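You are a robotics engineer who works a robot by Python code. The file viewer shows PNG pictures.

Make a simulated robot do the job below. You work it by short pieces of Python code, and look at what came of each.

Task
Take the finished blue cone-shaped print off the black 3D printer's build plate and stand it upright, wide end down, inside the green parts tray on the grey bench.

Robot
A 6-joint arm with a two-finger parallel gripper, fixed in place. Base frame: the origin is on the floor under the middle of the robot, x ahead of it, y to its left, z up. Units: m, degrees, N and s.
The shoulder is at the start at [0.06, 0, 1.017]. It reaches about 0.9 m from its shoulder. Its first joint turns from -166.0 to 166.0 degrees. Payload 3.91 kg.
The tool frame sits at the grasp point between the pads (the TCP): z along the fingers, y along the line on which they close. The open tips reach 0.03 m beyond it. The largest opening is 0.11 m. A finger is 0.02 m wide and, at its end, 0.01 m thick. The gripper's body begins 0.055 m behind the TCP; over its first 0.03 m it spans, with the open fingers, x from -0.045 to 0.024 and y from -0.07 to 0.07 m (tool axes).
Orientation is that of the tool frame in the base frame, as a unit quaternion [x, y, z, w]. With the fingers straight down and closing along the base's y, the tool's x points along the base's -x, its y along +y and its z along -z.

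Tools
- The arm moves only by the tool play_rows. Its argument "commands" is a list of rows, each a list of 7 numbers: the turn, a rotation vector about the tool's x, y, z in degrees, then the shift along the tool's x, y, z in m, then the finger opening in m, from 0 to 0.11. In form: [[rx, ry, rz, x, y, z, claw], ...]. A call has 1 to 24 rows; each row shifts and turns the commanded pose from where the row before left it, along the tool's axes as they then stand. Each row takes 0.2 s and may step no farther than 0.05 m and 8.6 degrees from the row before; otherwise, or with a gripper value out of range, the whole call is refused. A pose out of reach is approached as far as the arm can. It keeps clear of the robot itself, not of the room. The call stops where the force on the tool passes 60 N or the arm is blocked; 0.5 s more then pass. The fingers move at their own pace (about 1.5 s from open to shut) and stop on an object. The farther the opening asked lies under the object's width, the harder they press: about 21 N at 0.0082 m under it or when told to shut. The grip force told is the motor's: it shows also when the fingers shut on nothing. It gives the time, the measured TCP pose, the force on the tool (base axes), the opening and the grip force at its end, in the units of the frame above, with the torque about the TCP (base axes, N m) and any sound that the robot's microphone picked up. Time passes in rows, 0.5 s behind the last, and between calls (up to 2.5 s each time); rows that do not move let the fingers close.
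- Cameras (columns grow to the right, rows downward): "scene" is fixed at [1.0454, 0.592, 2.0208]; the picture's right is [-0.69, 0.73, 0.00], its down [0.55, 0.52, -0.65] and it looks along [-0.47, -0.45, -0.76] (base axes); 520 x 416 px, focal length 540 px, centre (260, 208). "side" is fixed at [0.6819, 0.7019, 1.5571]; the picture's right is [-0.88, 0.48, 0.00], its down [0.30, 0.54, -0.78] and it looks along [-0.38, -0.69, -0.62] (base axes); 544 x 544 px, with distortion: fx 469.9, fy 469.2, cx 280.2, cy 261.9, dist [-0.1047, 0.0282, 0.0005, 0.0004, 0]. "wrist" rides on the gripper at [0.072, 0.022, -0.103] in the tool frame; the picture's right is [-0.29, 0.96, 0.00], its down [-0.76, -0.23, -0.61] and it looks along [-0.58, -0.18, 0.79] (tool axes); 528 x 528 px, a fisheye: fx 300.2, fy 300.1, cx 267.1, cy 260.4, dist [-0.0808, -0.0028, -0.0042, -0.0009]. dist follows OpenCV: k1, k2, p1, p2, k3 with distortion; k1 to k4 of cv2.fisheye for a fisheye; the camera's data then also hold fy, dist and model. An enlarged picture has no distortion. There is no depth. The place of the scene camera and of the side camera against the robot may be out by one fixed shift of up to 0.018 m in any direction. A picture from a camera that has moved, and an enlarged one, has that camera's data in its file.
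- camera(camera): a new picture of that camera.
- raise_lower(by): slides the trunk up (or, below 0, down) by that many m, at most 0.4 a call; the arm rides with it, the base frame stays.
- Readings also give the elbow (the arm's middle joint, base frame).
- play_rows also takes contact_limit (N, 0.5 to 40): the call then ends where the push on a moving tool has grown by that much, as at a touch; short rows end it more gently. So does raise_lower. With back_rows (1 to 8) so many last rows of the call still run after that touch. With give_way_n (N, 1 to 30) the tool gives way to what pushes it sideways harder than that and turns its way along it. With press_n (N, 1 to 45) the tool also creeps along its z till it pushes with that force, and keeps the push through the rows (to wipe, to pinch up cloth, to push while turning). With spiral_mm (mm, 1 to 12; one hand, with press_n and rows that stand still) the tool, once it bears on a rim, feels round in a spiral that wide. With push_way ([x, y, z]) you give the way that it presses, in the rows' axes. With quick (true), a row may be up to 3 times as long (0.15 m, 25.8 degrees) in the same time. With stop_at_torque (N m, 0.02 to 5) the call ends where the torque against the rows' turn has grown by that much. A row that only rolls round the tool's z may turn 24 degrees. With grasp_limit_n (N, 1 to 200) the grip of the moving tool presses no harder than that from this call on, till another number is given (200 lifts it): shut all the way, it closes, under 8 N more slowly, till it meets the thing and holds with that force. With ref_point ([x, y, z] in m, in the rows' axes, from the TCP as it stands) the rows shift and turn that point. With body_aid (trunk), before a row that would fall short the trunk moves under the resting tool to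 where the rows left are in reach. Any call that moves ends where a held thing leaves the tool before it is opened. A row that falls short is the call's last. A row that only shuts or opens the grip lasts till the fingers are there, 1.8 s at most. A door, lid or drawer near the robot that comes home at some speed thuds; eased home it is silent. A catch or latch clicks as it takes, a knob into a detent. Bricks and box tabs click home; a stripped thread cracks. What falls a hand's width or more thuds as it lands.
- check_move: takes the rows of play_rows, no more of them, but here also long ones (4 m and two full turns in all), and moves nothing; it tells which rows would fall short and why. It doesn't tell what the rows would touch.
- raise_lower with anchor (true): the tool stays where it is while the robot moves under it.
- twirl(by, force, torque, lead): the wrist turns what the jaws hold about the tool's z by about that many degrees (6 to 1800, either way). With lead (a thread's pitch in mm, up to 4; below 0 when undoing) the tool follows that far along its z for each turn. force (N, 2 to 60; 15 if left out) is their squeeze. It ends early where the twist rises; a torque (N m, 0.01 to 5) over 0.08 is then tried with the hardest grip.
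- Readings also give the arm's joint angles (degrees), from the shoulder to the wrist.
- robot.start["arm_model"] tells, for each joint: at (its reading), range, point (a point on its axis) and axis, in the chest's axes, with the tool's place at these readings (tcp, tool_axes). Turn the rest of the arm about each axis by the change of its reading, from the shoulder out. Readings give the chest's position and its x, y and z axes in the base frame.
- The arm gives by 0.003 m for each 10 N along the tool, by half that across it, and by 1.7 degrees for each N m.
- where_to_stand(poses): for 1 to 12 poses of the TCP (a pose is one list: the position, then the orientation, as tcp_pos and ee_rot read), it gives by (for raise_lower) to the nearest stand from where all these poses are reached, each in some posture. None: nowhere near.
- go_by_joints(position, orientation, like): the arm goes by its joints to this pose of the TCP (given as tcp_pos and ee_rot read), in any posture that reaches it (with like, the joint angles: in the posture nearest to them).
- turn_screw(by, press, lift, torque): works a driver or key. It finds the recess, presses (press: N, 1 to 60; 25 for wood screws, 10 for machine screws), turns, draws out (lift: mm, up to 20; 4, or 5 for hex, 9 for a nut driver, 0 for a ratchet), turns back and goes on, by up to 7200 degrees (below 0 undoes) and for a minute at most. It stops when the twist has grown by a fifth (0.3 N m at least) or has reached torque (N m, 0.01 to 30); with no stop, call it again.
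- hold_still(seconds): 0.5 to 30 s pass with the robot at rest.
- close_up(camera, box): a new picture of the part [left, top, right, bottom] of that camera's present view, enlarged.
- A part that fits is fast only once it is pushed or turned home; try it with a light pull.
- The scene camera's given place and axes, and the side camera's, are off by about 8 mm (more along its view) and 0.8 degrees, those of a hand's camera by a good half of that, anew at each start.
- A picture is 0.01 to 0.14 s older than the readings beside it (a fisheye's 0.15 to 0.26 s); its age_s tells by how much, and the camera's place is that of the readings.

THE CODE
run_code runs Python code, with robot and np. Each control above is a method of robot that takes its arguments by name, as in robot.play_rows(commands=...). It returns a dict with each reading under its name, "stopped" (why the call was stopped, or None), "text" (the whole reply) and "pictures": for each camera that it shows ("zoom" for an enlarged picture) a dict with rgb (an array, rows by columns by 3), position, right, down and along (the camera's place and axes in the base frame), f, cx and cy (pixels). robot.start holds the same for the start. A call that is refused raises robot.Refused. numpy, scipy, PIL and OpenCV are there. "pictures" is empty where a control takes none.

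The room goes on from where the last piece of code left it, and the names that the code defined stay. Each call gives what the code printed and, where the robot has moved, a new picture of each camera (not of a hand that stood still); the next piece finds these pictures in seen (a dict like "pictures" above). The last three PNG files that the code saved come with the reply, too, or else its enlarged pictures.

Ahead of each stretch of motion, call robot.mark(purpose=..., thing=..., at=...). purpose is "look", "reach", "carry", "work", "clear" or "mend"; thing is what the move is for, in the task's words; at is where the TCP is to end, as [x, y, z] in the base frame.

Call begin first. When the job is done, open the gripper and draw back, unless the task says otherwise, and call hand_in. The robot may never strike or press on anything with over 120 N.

Request:
begin()

```text
The code runs in /workdir/runs/start0.
time_s: 0.0
tcp_pos: [0.2078, 0.4226, 1.1121]
ee_rot: [0.0, 1.0, -0.001, 0.0]
force: [-0.3, -0.2, -0.4]
ft_torque: [0.02, -0.02, 0.03]
finger_gap: 0.1101
gripper_force: 0.1
joint angles: [-70.7, 22.6, 0.0, 70.2, 0.0, 87.2, 70.7]
elbow: [0.0981, 0.107, 1.3616]
trunk travel left (down, up): [-0.457, 0.133]
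chest position: [0.001, 0.0021, 1.0164]
chest axes: [[1.0, -0.0004, 0.0], [0.0004, 1.0, -0.0013], [0.0, 0.0013, 1.0]]
at 0 s; pictures: scene, wrist, side
```

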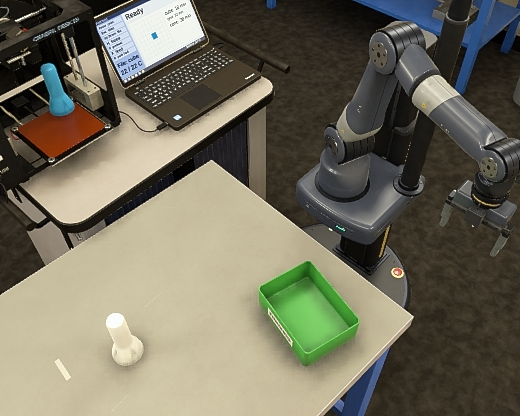

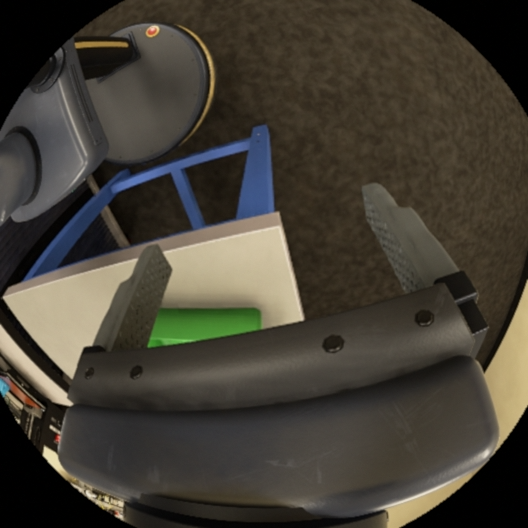

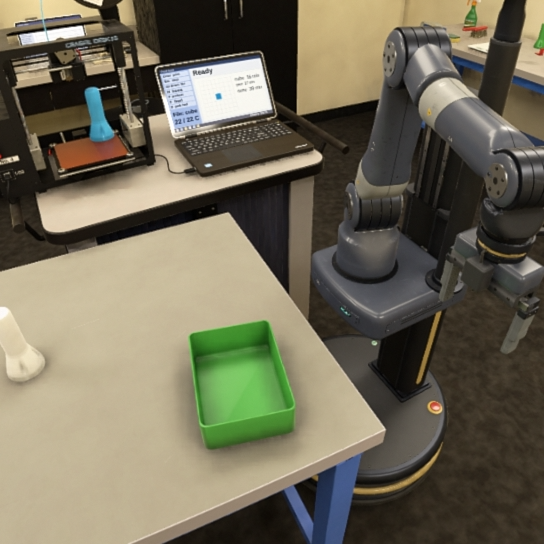

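```python
from PIL import Image
import cv2
print(robot.start.keys())
print(robot.start['arm_model'])
for k,v in robot.start['pictures'].items():
    print(k,{a:b for a,b in v.items() if a!='rgb'})
z1=robot.close_up(camera='scene',box=[0,20,140,180])
z2=robot.close_up(camera='side',box=[0,10,190,200])
for z in (z1,z2):
    print(z['text'])
    print({a:(b if a!='rgb' else b.shape) for a,b in z['pictures']['zoom'].items()})
```

```text
dict_keys(['stopped', 'text', 'time_s', 'tcp_pos', 'ee_rot', 'force', 'ft_torque', 'finger_gap', 'gripper_force', 'joint angles', 'elbow', 'trunk travel left (down, up)', 'chest position', 'chest axes', 'pictures', 'arm_model'])
{'at': [-70.66, 22.56, 0.0, 70.18, 0.0, 87.24, 70.69], 'range': [[-164.0, 164.0], [-84.0, 118.0], [0.0, 0.0], [2.0, 152.0], [-164.0, 164.0], [-115.0, 115.0], [-172.0, 172.0]], 'point': [[0.06, -0.0011, -0.1655], [0.06, -0.0014, 0.0002], [0.0739, 0.0381, 0.1011], [0.097, 0.1038, 0.3479], [0.1321, 0.2039, 0.313], [0.2077, 0.4192, 0.3023], [0.2077, 0.4193, 0.2323]], 'axis': [[0.0, 0.0013, -1.0], [-0.9436, 0.3311, 0.0004], [0.0, 0.0, 0.0], [-0.9436, 0.3311, 0.0004], [0.3307, 0.9426, -0.0466], [-0.9436, 0.3311, 0.0005], [0.0001, 0.0016, -1.0]], 'slides': [False, False, False, False, False, False, False], 'tcp': [0.2077, 0.4196, 0.0973], 'tool_axes': [[-1.0, 0.0004, -0.0001], [0.0004, 1.0, 0.0016], [0.0001, 0.0016, -1.0]]}
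scene {'position': array([1.0454, 0.592 , 2.0208]), 'right': array([-0.6886,  0.7251,  0.    ]), 'down': array([ 0.5504,  0.5227, -0.6511]), 'along': array([-0.4721, -0.4483, -0.759 ]), 'f': 539.9, 'cx': 260.0, 'cy': 208.0, 'age_s': 0.092}
wrist {'position': array([0.1371, 0.4446, 1.2145]), 'right': array([ 0.2918,  0.9564, -0.0015]), 'down': array([ 0.7601, -0.2309,  0.6073]), 'along': array([ 0.5806, -0.1784, -0.7944]), 'f': 300.2, 'cx': 267.1, 'cy': 260.4, 'fy': 300.1, 'dist': array([-0.0808, -0.0028, -0.0042, -0.0009]), 'model': 'fisheye', 'age_s': 0.172}
side {'position': array([0.6819, 0.7019, 1.5571]), 'right': array([-0.8778,  0.479 ,  0.    ]), 'down': array([ 0.2971,  0.5446, -0.7843]), 'along': array([-0.3757, -0.6885, -0.6204]), 'f': 469.9, 'cx': 280.2, 'cy': 261.9, 'fy': 469.2, 'dist': array([-0.1047,  0.0282,  0.0005,  0.0004,  0.    ]), 'model': 'radial', 'age_s': 0.084}
2.60 times; it has an f, cx and cy of its own
{'position': array([1.0454, 0.592 , 2.0208]), 'right': array([-0.6886,  0.7251,  0.    ]), 'down': array([ 0.5504,  0.5227, -0.6511]), 'along': array([-0.4721, -0.4483, -0.759 ]), 'f': 1403.7, 'cx': 676.0, 'cy': 488.8, 'age_s': 0.092, 'rgb': (416, 520, 3)}
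2.61 times; it has an f, cx and cy of its own
{'position': array([0.6819, 0.7019, 1.5571]), 'right': array([-0.8778,  0.479 ,  0.    ]), 'down': array([ 0.2971,  0.5446, -0.7843]), 'along': array([-0.3757, -0.6885, -0.6204]), 'f': 1226.9, 'cx': 780.8, 'cy': 704.9, 'age_s': 0.084, 'rgb': (544, 544, 3)}
at 0 s; pictures: 002_zoom.png, 003_zoom.png
```

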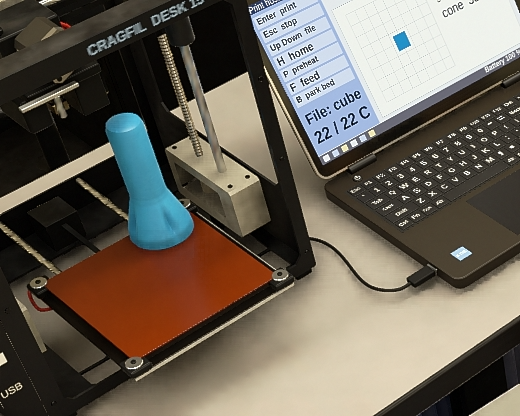

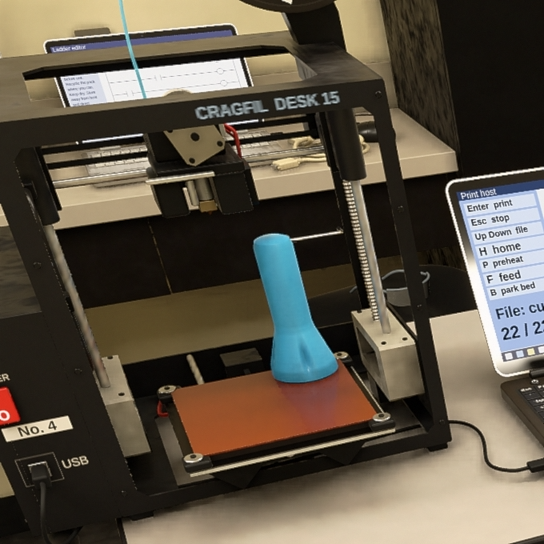

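```python
from scipy.spatial.transform import Rotation as R
P0=robot.start['pictures']
def ray(c,u,v):
    f=c['f']; fy=c.get('fy',f)
    if 'dist' in c and c.get('model'):
        K=np.array([[f,0,c['cx']],[0,fy,c['cy']],[0,0,1]])
        p=np.array([[[u,v]]],float)
        if c['model']=='fisheye': x,y=cv2.fisheye.undistortPoints(p,K,np.array(c['dist'],float))[0,0]
        else: x,y=cv2.undistortPoints(p,K,np.array(c['dist'],float))[0,0]
    else: x=(u-c['cx'])/f; y=(v-c['cy'])/fy
    d=x*c['right']+y*c['down']+c['along']
    return np.array(c['position']),d/np.linalg.norm(d)
def tri(*obs):
    A=np.zeros((3,3));b=np.zeros(3);rs=[ray(*o) for o in obs]
    for o,d in rs:
        M=np.eye(3)-np.outer(d,d);A+=M;b+=M@o
    p=np.linalg.solve(A,b)
    return p.round(4),[round(float(np.linalg.norm(np.cross(p-o,d))),4) for o,d in rs]
def onz(c,u,v,z):
    o,d=ray(c,u,v); return (o+d*(z-o[2])/d[2]).round(4)
def proj(c,p):
    p=np.atleast_2d(np.array(p,float))-c['position']
    q=np.stack([p@c['right'],p@c['down'],p@c['along']],1)
    f=c['f']; fy=c.get('fy',f)
    K=np.array([[f,0,c['cx']],[0,fy,c['cy']],[0,0,1]])
    if c.get('model')=='fisheye':
        return cv2.fisheye.projectPoints(q[None],np.zeros(3),np.zeros(3),K,np.array(c['dist'],float))[0][0]
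    if c.get('model'):
        return cv2.projectPoints(q,np.zeros(3),np.zeros(3),K,np.array(c['dist'],float))[0][:,0]
    return np.stack([q[:,0]/q[:,2]*f+c['cx'],q[:,1]/q[:,2]*fy+c['cy']],1)
def save(c,name,s=2,gamma=1):
    im=(255*(c['rgb']/255.)**gamma).astype(np.uint8)
    Image.fromarray(im).resize((im.shape[1]*s,im.shape[0]*s),Image.BICUBIC).save(name)
def zoom(cam,box): return robot.close_up(camera=cam,box=box)['pictures']['zoom']
Z1=z1['pictures']['zoom'];Z2=z2['pictures']['zoom']
Z3=zoom('scene',[0,0,200,200])
save(Z1,'a.png',2,0.6);save(Z2,'b.png',2,0.6);save(Z3,'c.png',2,0.6)
```

```text
at 0 s; pictures: a.png, b.png, c.png
```

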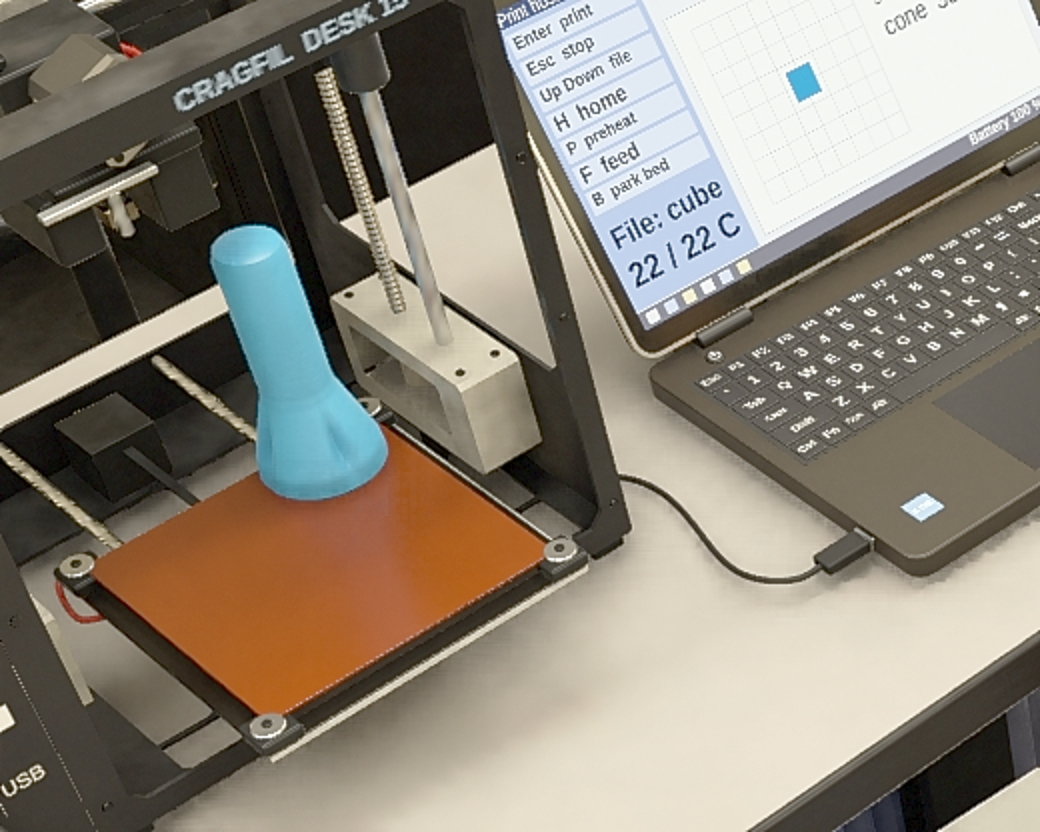

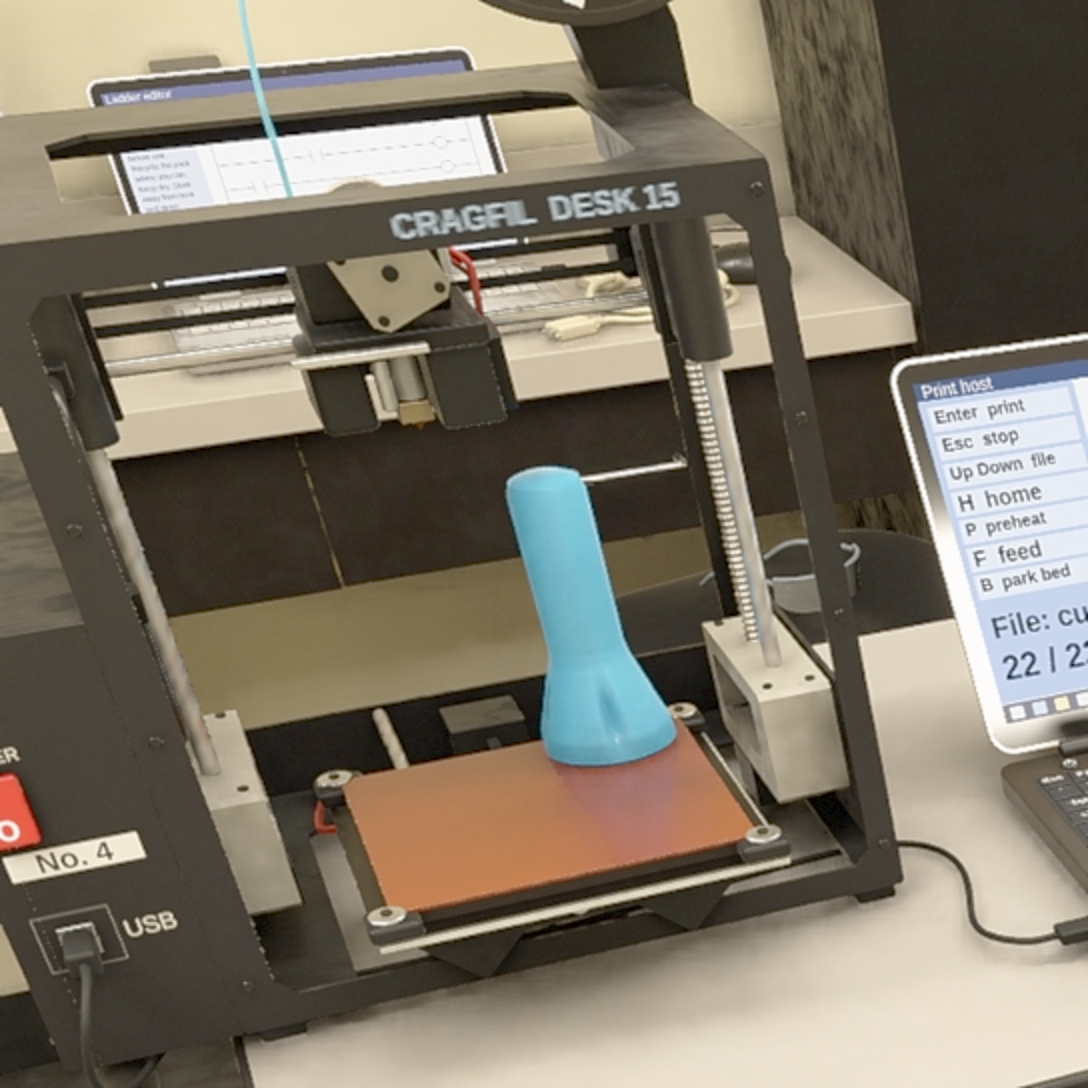

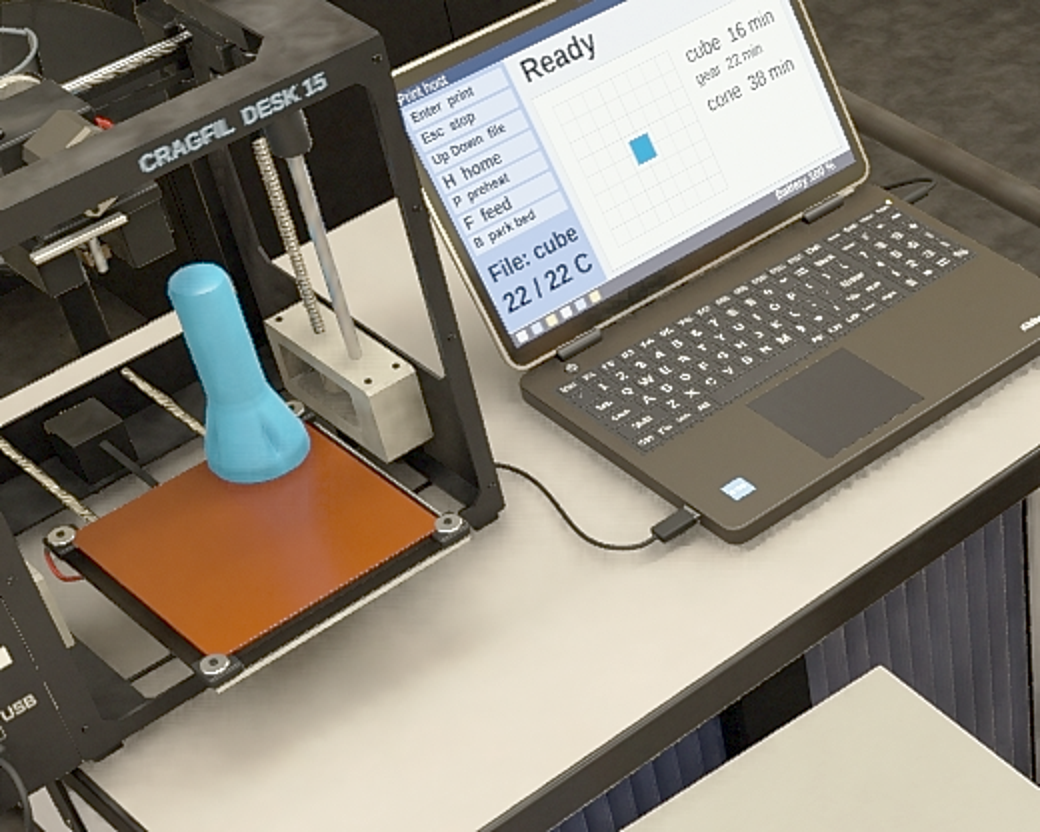

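```python
pairs={'FL':((267,727),(387,916)),'FR':((561,549),(763,834)),'BL':((76,566),(336,779)),'BR':((370,406),(683,711)),
'top':((250,245),(543,479)),'bolt_r_low':((613,502),(884,843)),'bolt_r_2':((563,316),(838,611)),'bolt_r_3':((521,158),(801,417)),
'bolt_l_low':((106,806),(248,987)),'bolt_l_2':((14,621),(156,742)),'blk1':((460,372),(767,686)),'blk2':((495,353),(809,678)),'blk3':((349,295),(718,623)),
'blkcorner':((486,473),(779,802)),'rodbase':((445,343),(772,663)),'nozzle':((112,232),(418,425)),'C':((184,98),(402,226)),'base':((323,459),(609,737))}
T={}
for k,(a,b) in pairs.items():
    T[k]=tri((Z1,a[0]/2,a[1]/2),(Z2,b[0]/2,b[1]/2));print(k,T[k])
print(tri((Z3,377/2,58/2),(Z2,756/2,189/2)))
Z4=zoom('scene',[240,240,420,384]);Z5=zoom('side',[170,280,400,510])
save(Z4,'a.png');save(Z5,'b.png')
```

```text
FL (array([ 0.6664, -0.5511,  0.9904]), [0.004, 0.004])
FR (array([ 0.478 , -0.5516,  0.9928]), [0.0027, 0.0027])
BL (array([ 0.6672, -0.7433,  0.9873]), [0.0047, 0.0047])
BR (array([ 0.4772, -0.7398,  0.991 ]), [0.0034, 0.0034])
top (array([ 0.5236, -0.7152,  1.1369]), [0.003, 0.003])
bolt_r_low (array([ 0.4019, -0.6225,  0.9404]), [0.0033, 0.0033])
bolt_r_2 (array([ 0.404 , -0.621 ,  1.0754]), [0.0033, 0.0033])
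bolt_r_3 (array([ 0.4041, -0.6225,  1.1755]), [0.0032, 0.0032])
bolt_l_low (array([ 0.7399, -0.6207,  0.9365]), [0.004, 0.004])
bolt_l_2 (array([ 0.7405, -0.6221,  1.0694]), [0.0042, 0.0042])
blk1 (array([ 0.4339, -0.7034,  1.0106]), [0.0033, 0.0033])
blk2 (array([ 0.4097, -0.7029,  1.011 ]), [0.0032, 0.0032])
blk3 (array([ 0.4352, -0.8159,  1.0099]), [0.0039, 0.0039])
blkcorner (array([ 0.4424, -0.6913,  0.9471]), [0.0028, 0.0028])
rodbase (array([ 0.4239, -0.7318,  1.0119]), [0.004, 0.004])
nozzle (array([ 0.5775, -0.7445,  1.1619]), [0.0068, 0.0068])
C (array([ 0.5664, -0.6256,  1.2828]), [0.0024, 0.0024])
base (array([ 0.5239, -0.7156,  0.9933]), [0.0041, 0.0041])
(array([ 0.404 , -0.6251,  1.2822]), [0.0022, 0.0022])
at 0 s; pictures: a.png, b.png
```

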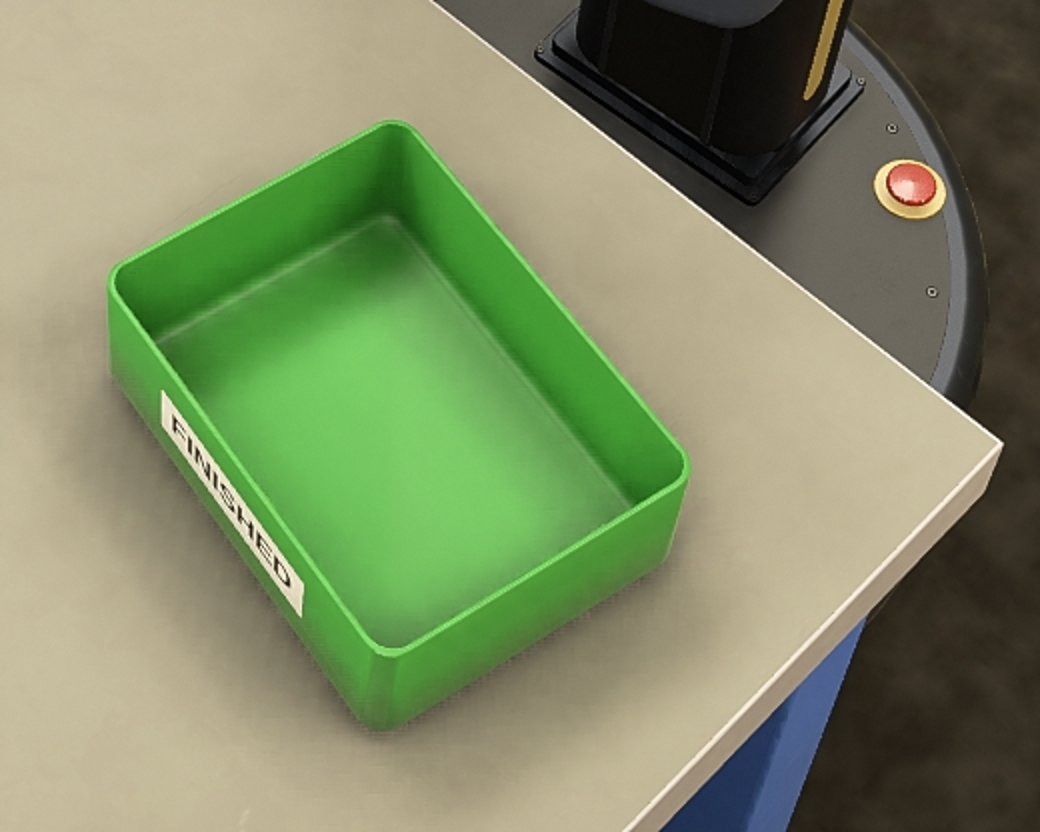

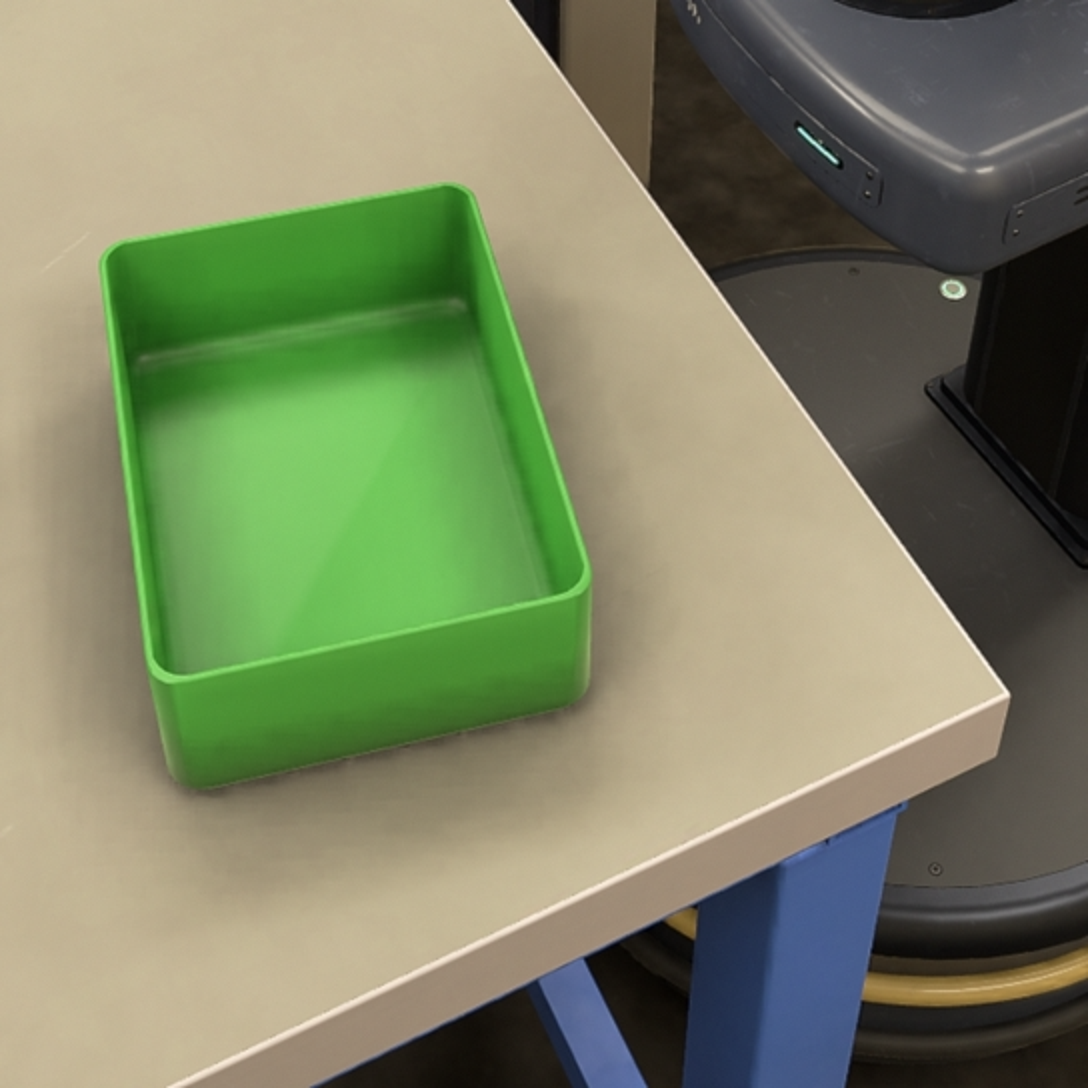

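```python
pairs={'c1':((397,122),(462,187)),'c2':((112,272),(106,251)),'c3':((386,655),(160,678)),'c4':((687,472),(585,590)),'bench':((1002,443),(1009,694)),
'f1':((390,216),(460,302)),'b3':((380,730),(185,789)),'b4':((668,560),(585,700))}
for k,(a,b) in pairs.items():
    T[k]=tri((Z4,a[0]/2,a[1]/2),(Z5,b[0]/2,b[1]/2));print(k,T[k])
print('bench corner2',tri((P0['scene'],211,160),(P0['side'],227,212)))
print('white top',tri((P0['scene'],115,320),(P0['side'],2,312)), tri((P0['scene'],127,352),(P0['side'],26,366)))
print('w',proj(P0['wrist'],[T['bench'][0],tri((P0['scene'],211,160),(P0['side'],227,212))[0]]))
Z6=zoom('scene',[400,140,520,270]);Z7=zoom('side',[374,190,544,360])
save(Z6,'a.png',2,.7);save(Z7,'b.png',2,.7);save(P0['wrist'],'c.png')
```

```text
c1 (array([0.4106, 0.1539, 0.9339]), [0.0007, 0.0007])
c2 (array([0.5487, 0.1184, 0.9348]), [0.0, 0.0])
c3 (array([0.5995, 0.3074, 0.9386]), [0.0017, 0.0017])
c4 (array([0.4625, 0.3437, 0.9389]), [0.0005, 0.0005])
bench (array([0.3315, 0.4164, 0.8797]), [0.0002, 0.0002])
f1 (array([0.4155, 0.1594, 0.8729]), [0.0006, 0.0006])
b3 (array([0.5982, 0.3088, 0.8729]), [0.0015, 0.0015])
b4 (array([0.4634, 0.3463, 0.8747]), [0.0022, 0.0022])
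bench corner2 (array([ 0.2838, -0.3375,  0.8594]), [0.0017, 0.0017])
white top (array([ 0.8421, -0.026 ,  0.9946]), [0.0057, 0.0057]) (array([ 0.8468, -0.0206,  0.8568]), [0.0054, 0.0054])
w [[290.5452808  222.40663148]
 [  5.92433947 288.72279928]]
at 0 s; pictures: a.png, b.png, c.png
```

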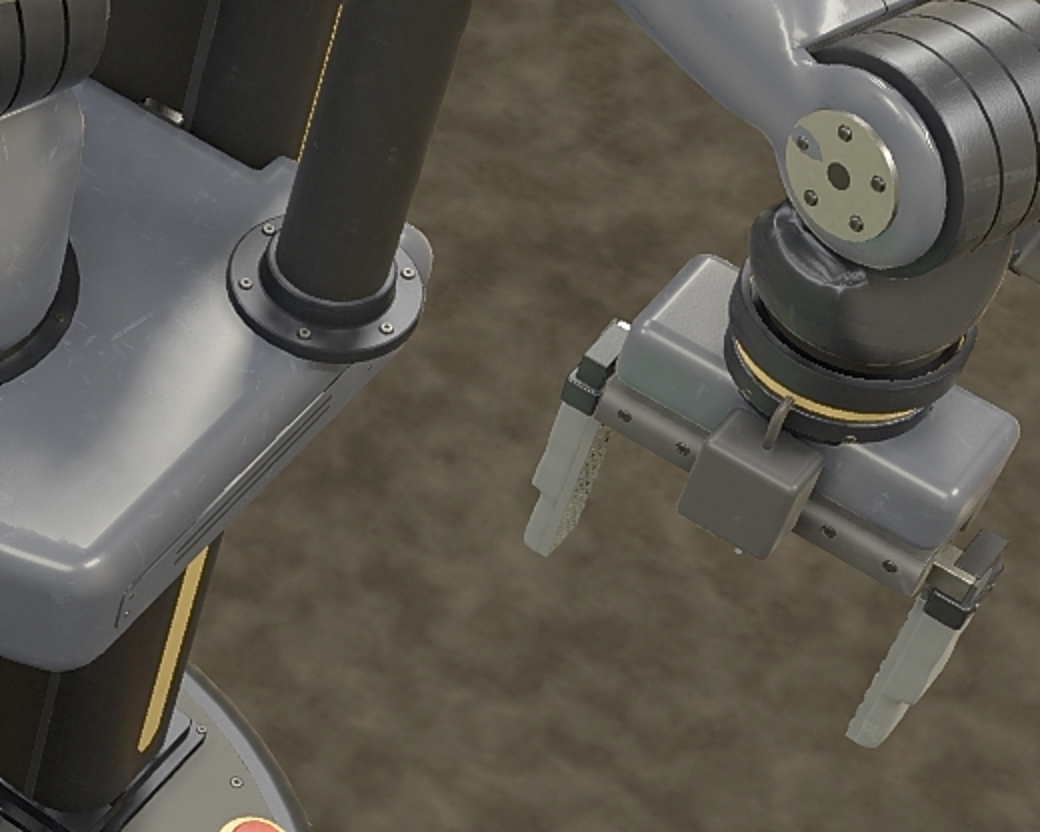

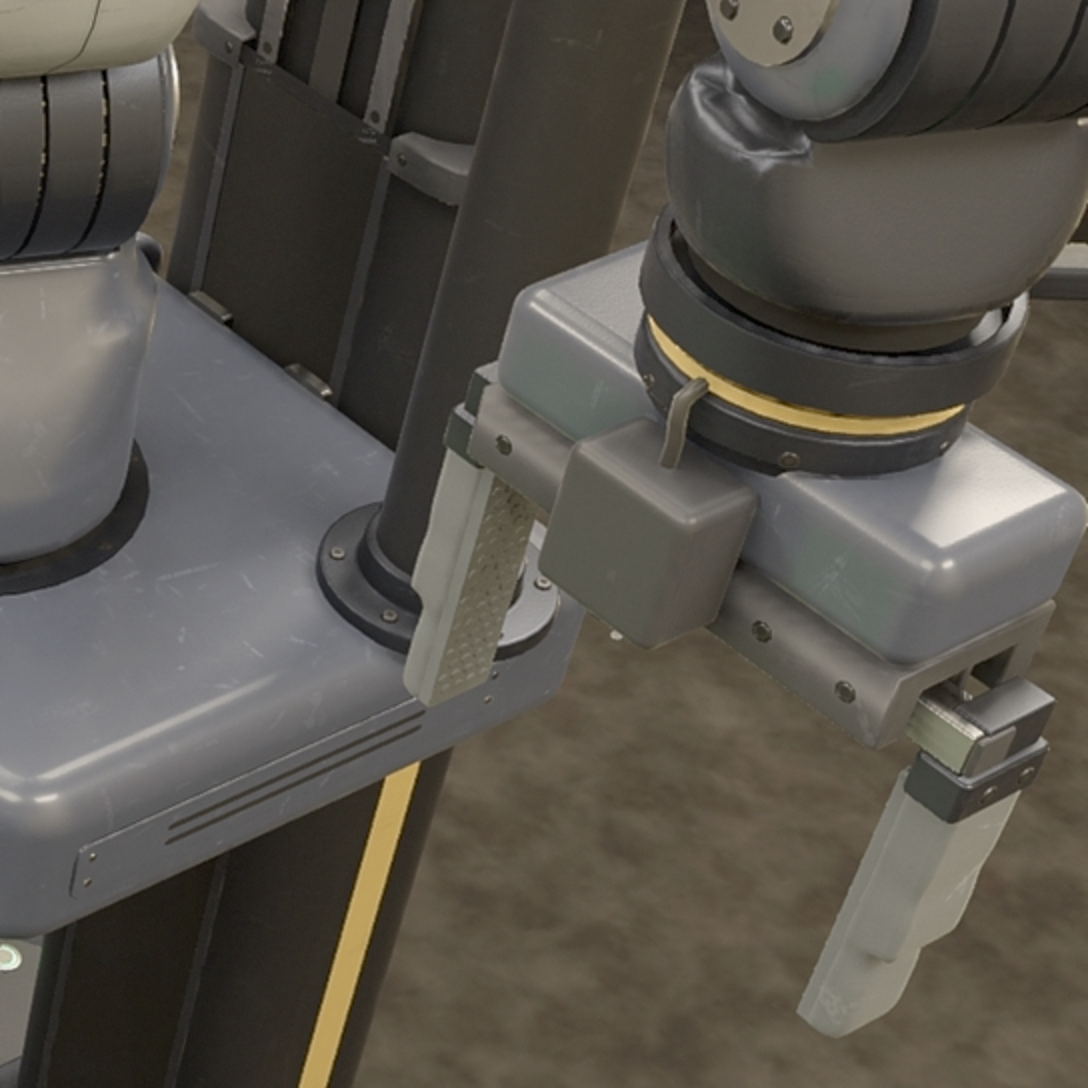

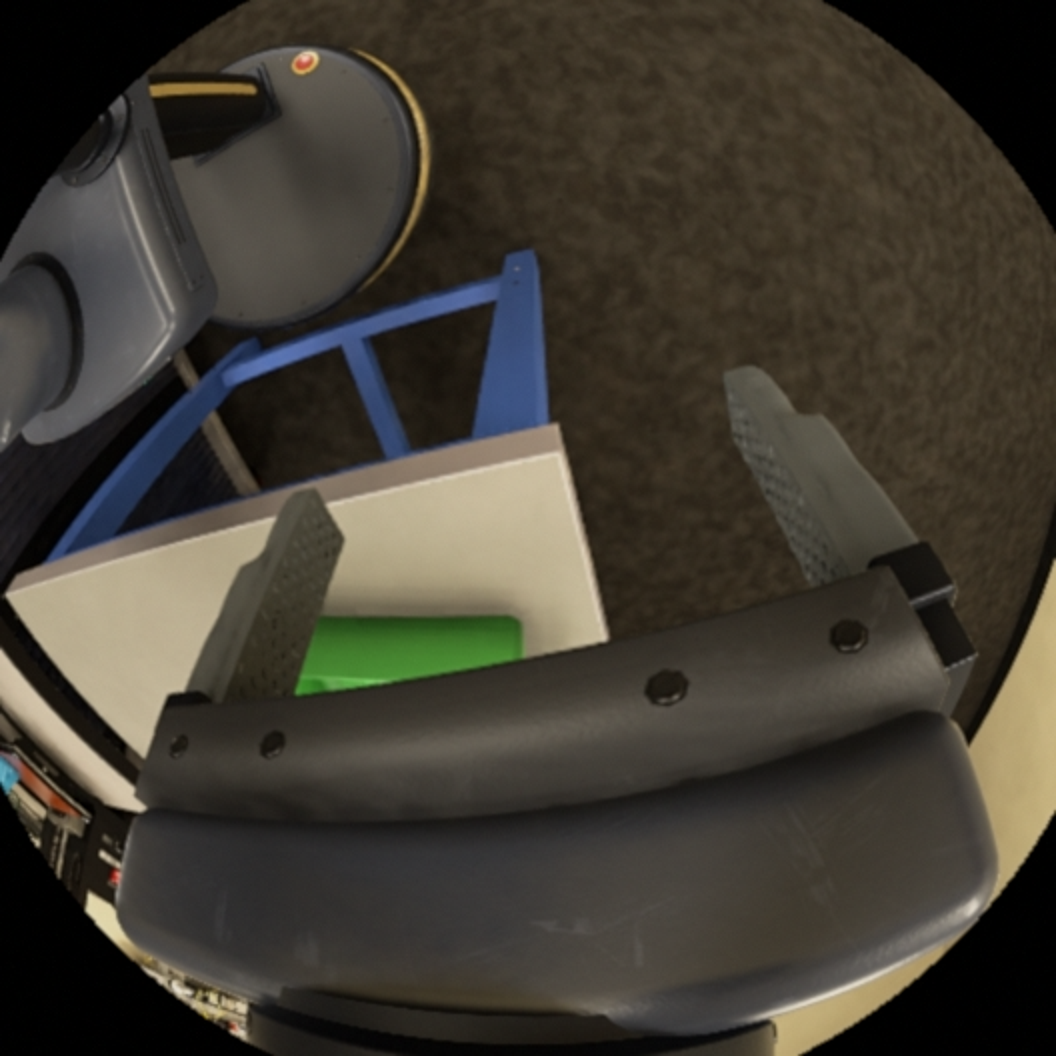

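```python
from scipy.optimize import least_squares
print(tri((Z6,539/2,548/2),(Z7,447/2,690/2)),tri((Z6,863/2,739/2),(Z7,848/2,1015/2)))
print('screws',tri((Z6,624/2,415/2),(Z7,503/2,444/2)),tri((Z6,829/2,532/2),(Z7,762/2,631/2)),tri((Z6,890/2,567/2),(Z7,845/2,691/2)))
print('estop',tri((Z4,911/2,183/2),(P0['side'],436,407)), tri((Z4,911/2,183/2),(P0['side'],436,407),(P0['wrist'],152,30.5)))
print('cam',proj(Z6,P0['wrist']['position'])*2,proj(Z7,P0['wrist']['position'])*2)
Z8=zoom('scene',[290,0,520,330]);Z9=zoom('side',[290,0,544,254]);Z10=zoom('side',[290,260,544,514])
save(Z8,'a.png',2,.7);save(Z9,'b.png',2,.7);save(Z10,'c.png',2,.7)
```

```text
(array([0.2075, 0.3636, 1.0688]), [0.0008, 0.0008]) (array([0.2118, 0.4875, 1.0759]), [0.0001, 0.0001])
screws (array([0.2304, 0.3778, 1.1675]), [0.0023, 0.0023]) (array([0.2315, 0.4505, 1.1695]), [0.0026, 0.0026]) (array([0.2317, 0.4713, 1.1699]), [0.0027, 0.0027])
estop (array([-0.2043,  0.1593,  0.2287]), [0.0, 0.0]) (array([-0.1705,  0.1677,  0.2782]), [0.0035, 0.0114, 0.0148])
cam [[994.78384976 272.9008051 ]] [[1131.44057244  301.45862912]]
at 0 s; pictures: a.png, b.png, c.png
```

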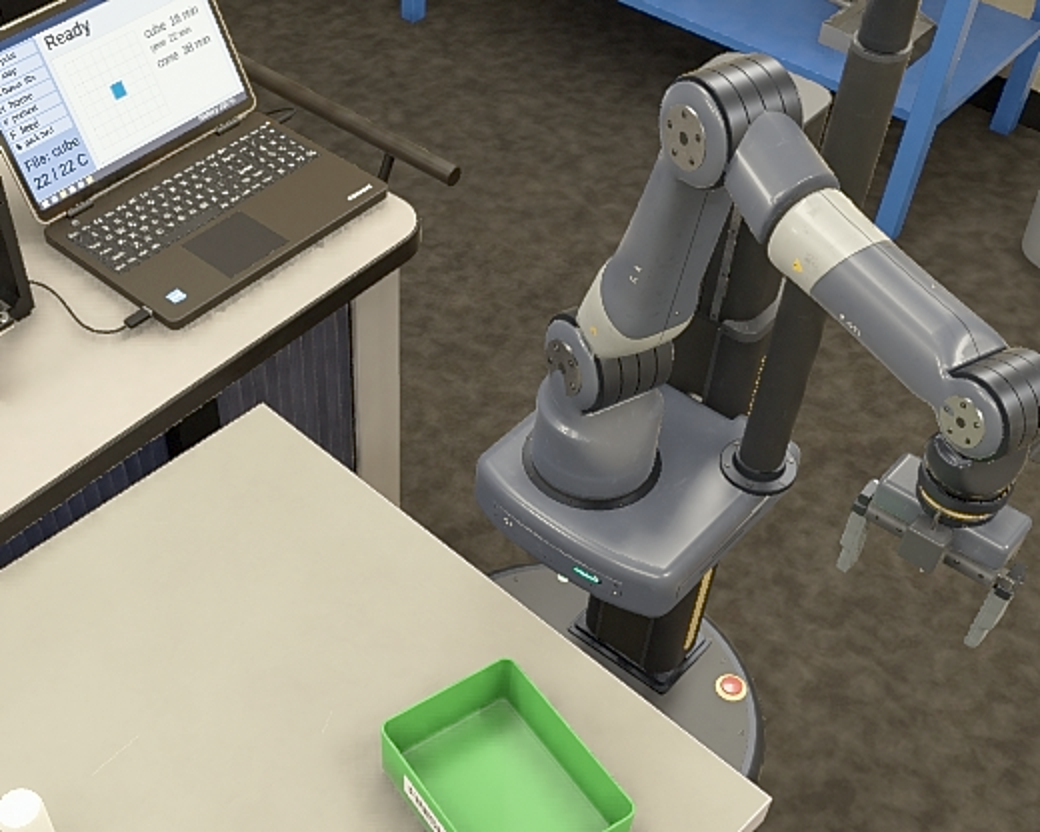

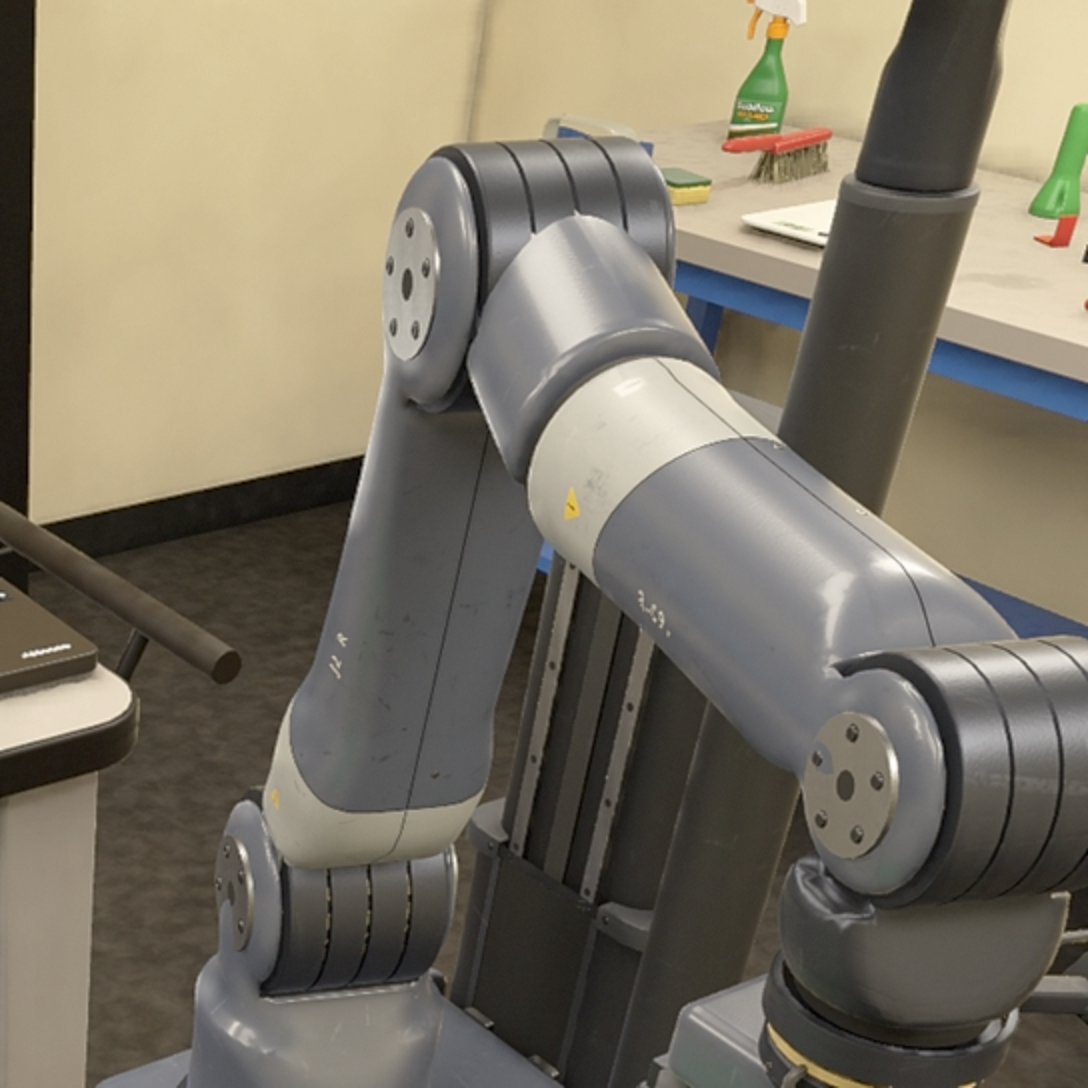

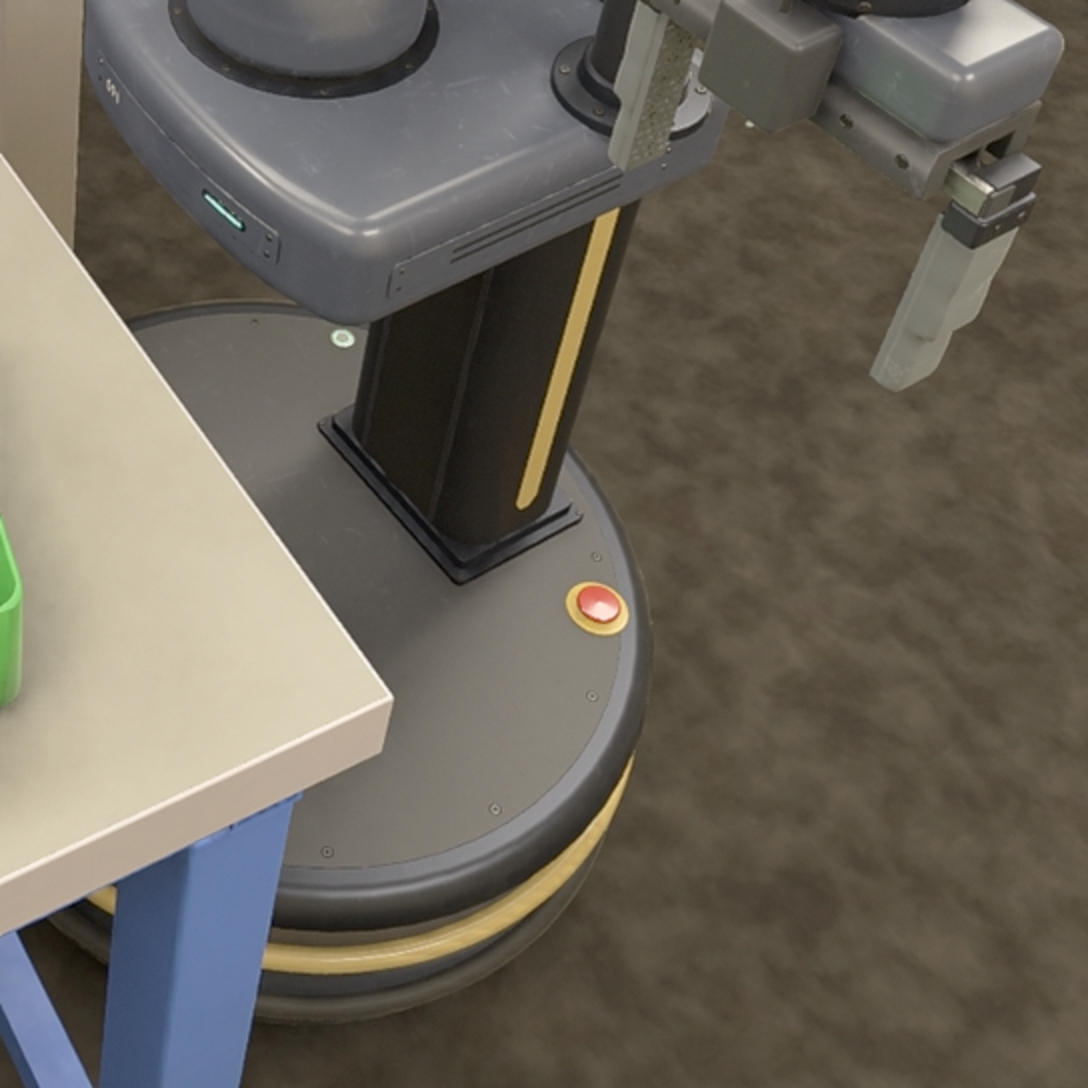

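```python
st=robot.start
W0=P0['wrist']
def tag(c,name,r=None):
    c['name']=name
    if r is not None: c['Rt']=R.from_quat(r['ee_rot']).as_matrix()
    return c
for c in (P0['scene'],Z1,Z3,Z4,Z6,Z8): tag(c,'scene')
for c in (P0['side'],Z2,Z5,Z7,Z9,Z10): tag(c,'side')
tag(W0,'wrist',st)
OBS={}
def add(k,c,u,v,s=2,sig=None):
    # u,v read from a picture shown s times enlarged
    OBS.setdefault(k,[]).append((c,u/s,v/s,sig or {'scene':0.0008,'side':0.0008,'wrist':0.003}[c['name']]))
pr={'FL':((267,727),(387,916)),'FR':((561,549),(763,834)),'BL':((76,566),(336,779)),'BR':((370,406),(683,711)),
'top':((250,245),(543,479)),'bolt_r_low':((613,502),(884,843)),'bolt_r_2':((563,316),(838,611)),'bolt_r_3':((521,158),(801,417)),
'bolt_l_low':((106,806),(248,987)),'bolt_l_2':((14,621),(156,742)),'blk1':((460,372),(767,686)),'blk2':((495,353),(809,678)),'blk3':((349,295),(718,623)),'base':((323,459),(609,737))}
for k,(a,b) in pr.items(): add(k,Z1,*a);add(k,Z2,*b)
add('bolt_r_4',Z3,377,58);add('bolt_r_4',Z2,756,189)
for k,(a,b) in pairs.items():
    sg=0.0008 if k=='bench' else 0.002
    add(k,Z4,*a,sig=sg);add(k,Z5,*b,sig=sg)
add('bench',W0,561,453)
add('bench2',Z8,264,403);add('bench2',P0['side'],227,212,1,0.002);add('bench2',W0,7,596)
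add('estop',Z4,911,183);add('estop',Z10,599,603);add('estop',W0,305,61)
add('s1',Z4,892,128);add('s1',Z10,596,556);add('s2',Z4,932,292);add('s2',Z10,592,695)
add('tipR',Z6,539,548,sig=.002);add('tipR',Z7,447,690,sig=.003);add('tipL',Z6,863,739,sig=.002);add('tipL',Z7,848,1015,sig=.003)
add('tipR',W0,316,512,sig=.015);add('tipL',W0,748,385,sig=.02)
add('g1',Z6,624,415);add('g1',Z7,503,444);add('g3',Z6,829,532);add('g3',Z7,762,631);add('g4',Z6,890,567);add('g4',Z7,845,691)
add('capW',Z6,838,176);add('capW',Z9,845,785);add('capE',Z8,683,138);add('capE',Z9,407,284);add('capS',Z8,563,367);add('capS',Z9,231,893)
AM=st['arm_model'];CA=np.array(st['chest axes']).T;CP=np.array(st['chest position'])
Rt0=R.from_quat(st['ee_rot']).as_matrix();p0=np.array(st['tcp_pos'])
print('model tcp',CP+CA@np.array(AM['tcp']),p0)
def online(p,i):
    a=CA@np.array(AM['axis'][i]);o=CP+CA@np.array(AM['point'][i]);return np.cross(p-o,a)
def same(X,ks,ax,s): 
    v=np.array([X[k][ax] for k in ks]);return (v-v.mean())/s
CONS=[lambda X:(X['tipR']-(p0+Rt0@[0,-.06,.03]))/.003,lambda X:(X['tipL']-(p0+Rt0@[0,.06,.03]))/.003,
 lambda X:online(X['capW'],5)/.002,lambda X:online(X['capE'],3)/.002,lambda X:online(X['capS'],1)/.002,
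 lambda X:same(X,['FL','FR','BL','BR'],2,.0005),lambda X:same(X,['bench','bench2'],2,.0005),lambda X:same(X,['c1','c2','c3','c4'],2,.001),
 lambda X:same(X,['bolt_r_low','bolt_l_low'],2,.0005),lambda X:same(X,['bolt_r_2','bolt_l_2'],2,.0005),lambda X:same(X,['blk1','blk2','blk3'],2,.0005),
 lambda X:same(X,['bolt_r_low','bolt_r_2','bolt_r_3','bolt_r_4'],0,.0005),lambda X:same(X,['bolt_r_low','bolt_r_2','bolt_r_3','bolt_r_4'],1,.0005),
 lambda X:same(X,['g1','g3','g4'],2,.0005),lambda X:np.array([(X['g1'][1]+X['g4'][1])/2-p0[1]])/.001]
def corr(c,th):
    i={'scene':0,'side':1,'wrist':2}[c['name']];t=th[6*i:6*i+6]
    dr,dp=t[:3],t[3:]
    if i==2: dr=c['Rt']@dr;dp=c['Rt']@dp
    M=R.from_rotvec(dr).as_matrix();d=dict(c)
    for k in('right','down','along'): d[k]=M@c[k]
    d['position']=c['position']+dp;return d
def solve():
    ks=list(OBS);x0=[tri(*[(c,u,v) for c,u,v,s in OBS[k]])[0] for k in ks]
    L=[(j,c,*ray(c,u,v),s) for j,k in enumerate(ks) for c,u,v,s in OBS[k]]
    J=np.array([l[0] for l in L]);I=np.array([{'scene':0,'side':1,'wrist':2}[l[1]['name']] for l in L])
    RT=np.array([l[1].get('Rt',np.eye(3)) for l in L]);O=np.array([l[2] for l in L]);D=np.array([l[3] for l in L]);S=np.array([l[4] for l in L])
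    pri=np.array([.01]*3+[.012]*3+[.01]*3+[.012]*3+[.006]*3+[.004]*3)
    def obsres(x):
        th=x[:18].reshape(3,6);P=x[18:].reshape(-1,3)
        dr=np.einsum('nij,nj->ni',RT,th[I,:3]);dp=np.einsum('nij,nj->ni',RT,th[I,3:])
        d=R.from_rotvec(dr).apply(D);e=P[J]-O-dp;e/=np.linalg.norm(e,axis=1)[:,None]
        return (e-d)/S[:,None]
    def f(x):
        X=dict(zip(ks,x[18:].reshape(-1,3)))
        return np.concatenate([obsres(x).ravel(),x[:18]/pri]+[np.ravel(c(X)) for c in CONS])
    s=least_squares(f,np.concatenate([np.zeros(18),np.ravel(x0)]),loss='soft_l1',f_scale=2)
    e=np.linalg.norm(obsres(s.x),axis=1)
    print('cost',s.cost,'outl',[(ks[J[i]],L[i][1]['name'],round(e[i],1)) for i in range(len(e)) if e[i]>2])
    sd=np.sqrt(np.diag(np.linalg.pinv(s.jac.T@s.jac)))
    return s.x[:18],dict(zip(ks,s.x[18:].reshape(-1,3))),dict(zip(ks,sd[18:].reshape(-1,3)))
np.set_printoptions(precision=4,suppress=True,linewidth=150)
TH,X,SD=solve();print(TH.reshape(3,6))
for k in X: print(k,X[k],SD[k])
```

```text
model tcp [0.20886784 0.42174341 1.11315452] [0.2078 0.4226 1.1121]
cost 11.670209398039209 outl []
[[-0.0044 -0.0063 -0.0041 -0.013  -0.0048  0.0015]
 [-0.002  -0.008   0.0048 -0.0065  0.0004  0.0137]
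 [-0.0063  0.0035 -0.0003  0.0007  0.0048  0.0011]]
FL [ 0.6678 -0.528   1.0196] [0.0059 0.0065 0.0039]
FR [ 0.4834 -0.5298  1.0196] [0.0057 0.0062 0.0039]
BL [ 0.6691 -0.7116  1.0196] [0.0066 0.0077 0.004 ]
BR [ 0.4832 -0.7117  1.0196] [0.0064 0.0074 0.004 ]
top [ 0.528  -0.6851  1.1635] [0.0064 0.008  0.004 ]
bolt_r_low [ 0.41   -0.5975  0.9692] [0.0059 0.0062 0.0041]
bolt_r_2 [ 0.4101 -0.5975  1.1   ] [0.0059 0.0062 0.0036]
bolt_r_3 [ 0.4101 -0.5975  1.1987] [0.0059 0.0062 0.0033]
bolt_l_low [ 0.7402 -0.5941  0.9691] [0.0062 0.007  0.0041]
bolt_l_2 [ 0.74   -0.5934  1.0998] [0.0062 0.0069 0.0036]
blk1 [ 0.4411 -0.6749  1.0391] [0.0063 0.0075 0.0042]
blk2 [ 0.4174 -0.6748  1.0391] [0.0063 0.0075 0.0042]
blk3 [ 0.4425 -0.7838  1.0391] [0.0068 0.0083 0.0042]
base [ 0.529  -0.6871  1.0228] [0.0064 0.0083 0.0047]
bolt_r_4 [ 0.4101 -0.5975  1.3037] [0.0059 0.0062 0.0031]
c1 [0.4126 0.1541 0.9498] [0.0038 0.0035 0.0042]
c2 [0.5495 0.1178 0.9499] [0.0039 0.0039 0.0042]
c3 [0.5983 0.3033 0.9499] [0.0036 0.0031 0.0042]
c4 [0.4618 0.3402 0.9498] [0.0035 0.0027 0.0042]
bench [0.3283 0.4104 0.8838] [0.0026 0.0017 0.0032]
f1 [0.4172 0.1583 0.8876] [0.0047 0.0055 0.0081]
b3 [0.5976 0.3051 0.885 ] [0.0039 0.0043 0.0077]
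b4 [0.4614 0.3408 0.8827] [0.0045 0.0044 0.0092]
bench2 [ 0.2896 -0.3224  0.8838] [0.0044 0.0048 0.0032]
estop [-0.1744  0.1638  0.2723] [0.0108 0.0067 0.017 ]
s1 [-0.2082  0.1269  0.2651] [0.014  0.0084 0.0205]
s2 [-0.1167  0.2199  0.2666] [0.0128 0.0072 0.0207]
tipR [0.2096 0.3621 1.0816] [0.0023 0.0018 0.0022]
tipL [0.2078 0.4831 1.0814] [0.0022 0.0018 0.0023]
g1 [0.2328 0.3765 1.1792] [0.0032 0.001  0.0022]
g3 [0.2322 0.4478 1.1792] [0.0032 0.0011 0.0023]
g4 [0.232  0.4683 1.1793] [0.0032 0.001  0.0023]
capW [0.2436 0.4093 1.3186] [0.0028 0.0012 0.0015]
capE [0.1459 0.0891 1.3641] [0.0031 0.0018 0.0014]
capS [ 0.1199 -0.0198  1.0167] [0.0033 0.0018 0.0016]
at 0 s; pictures: none, as the robot has not moved
```

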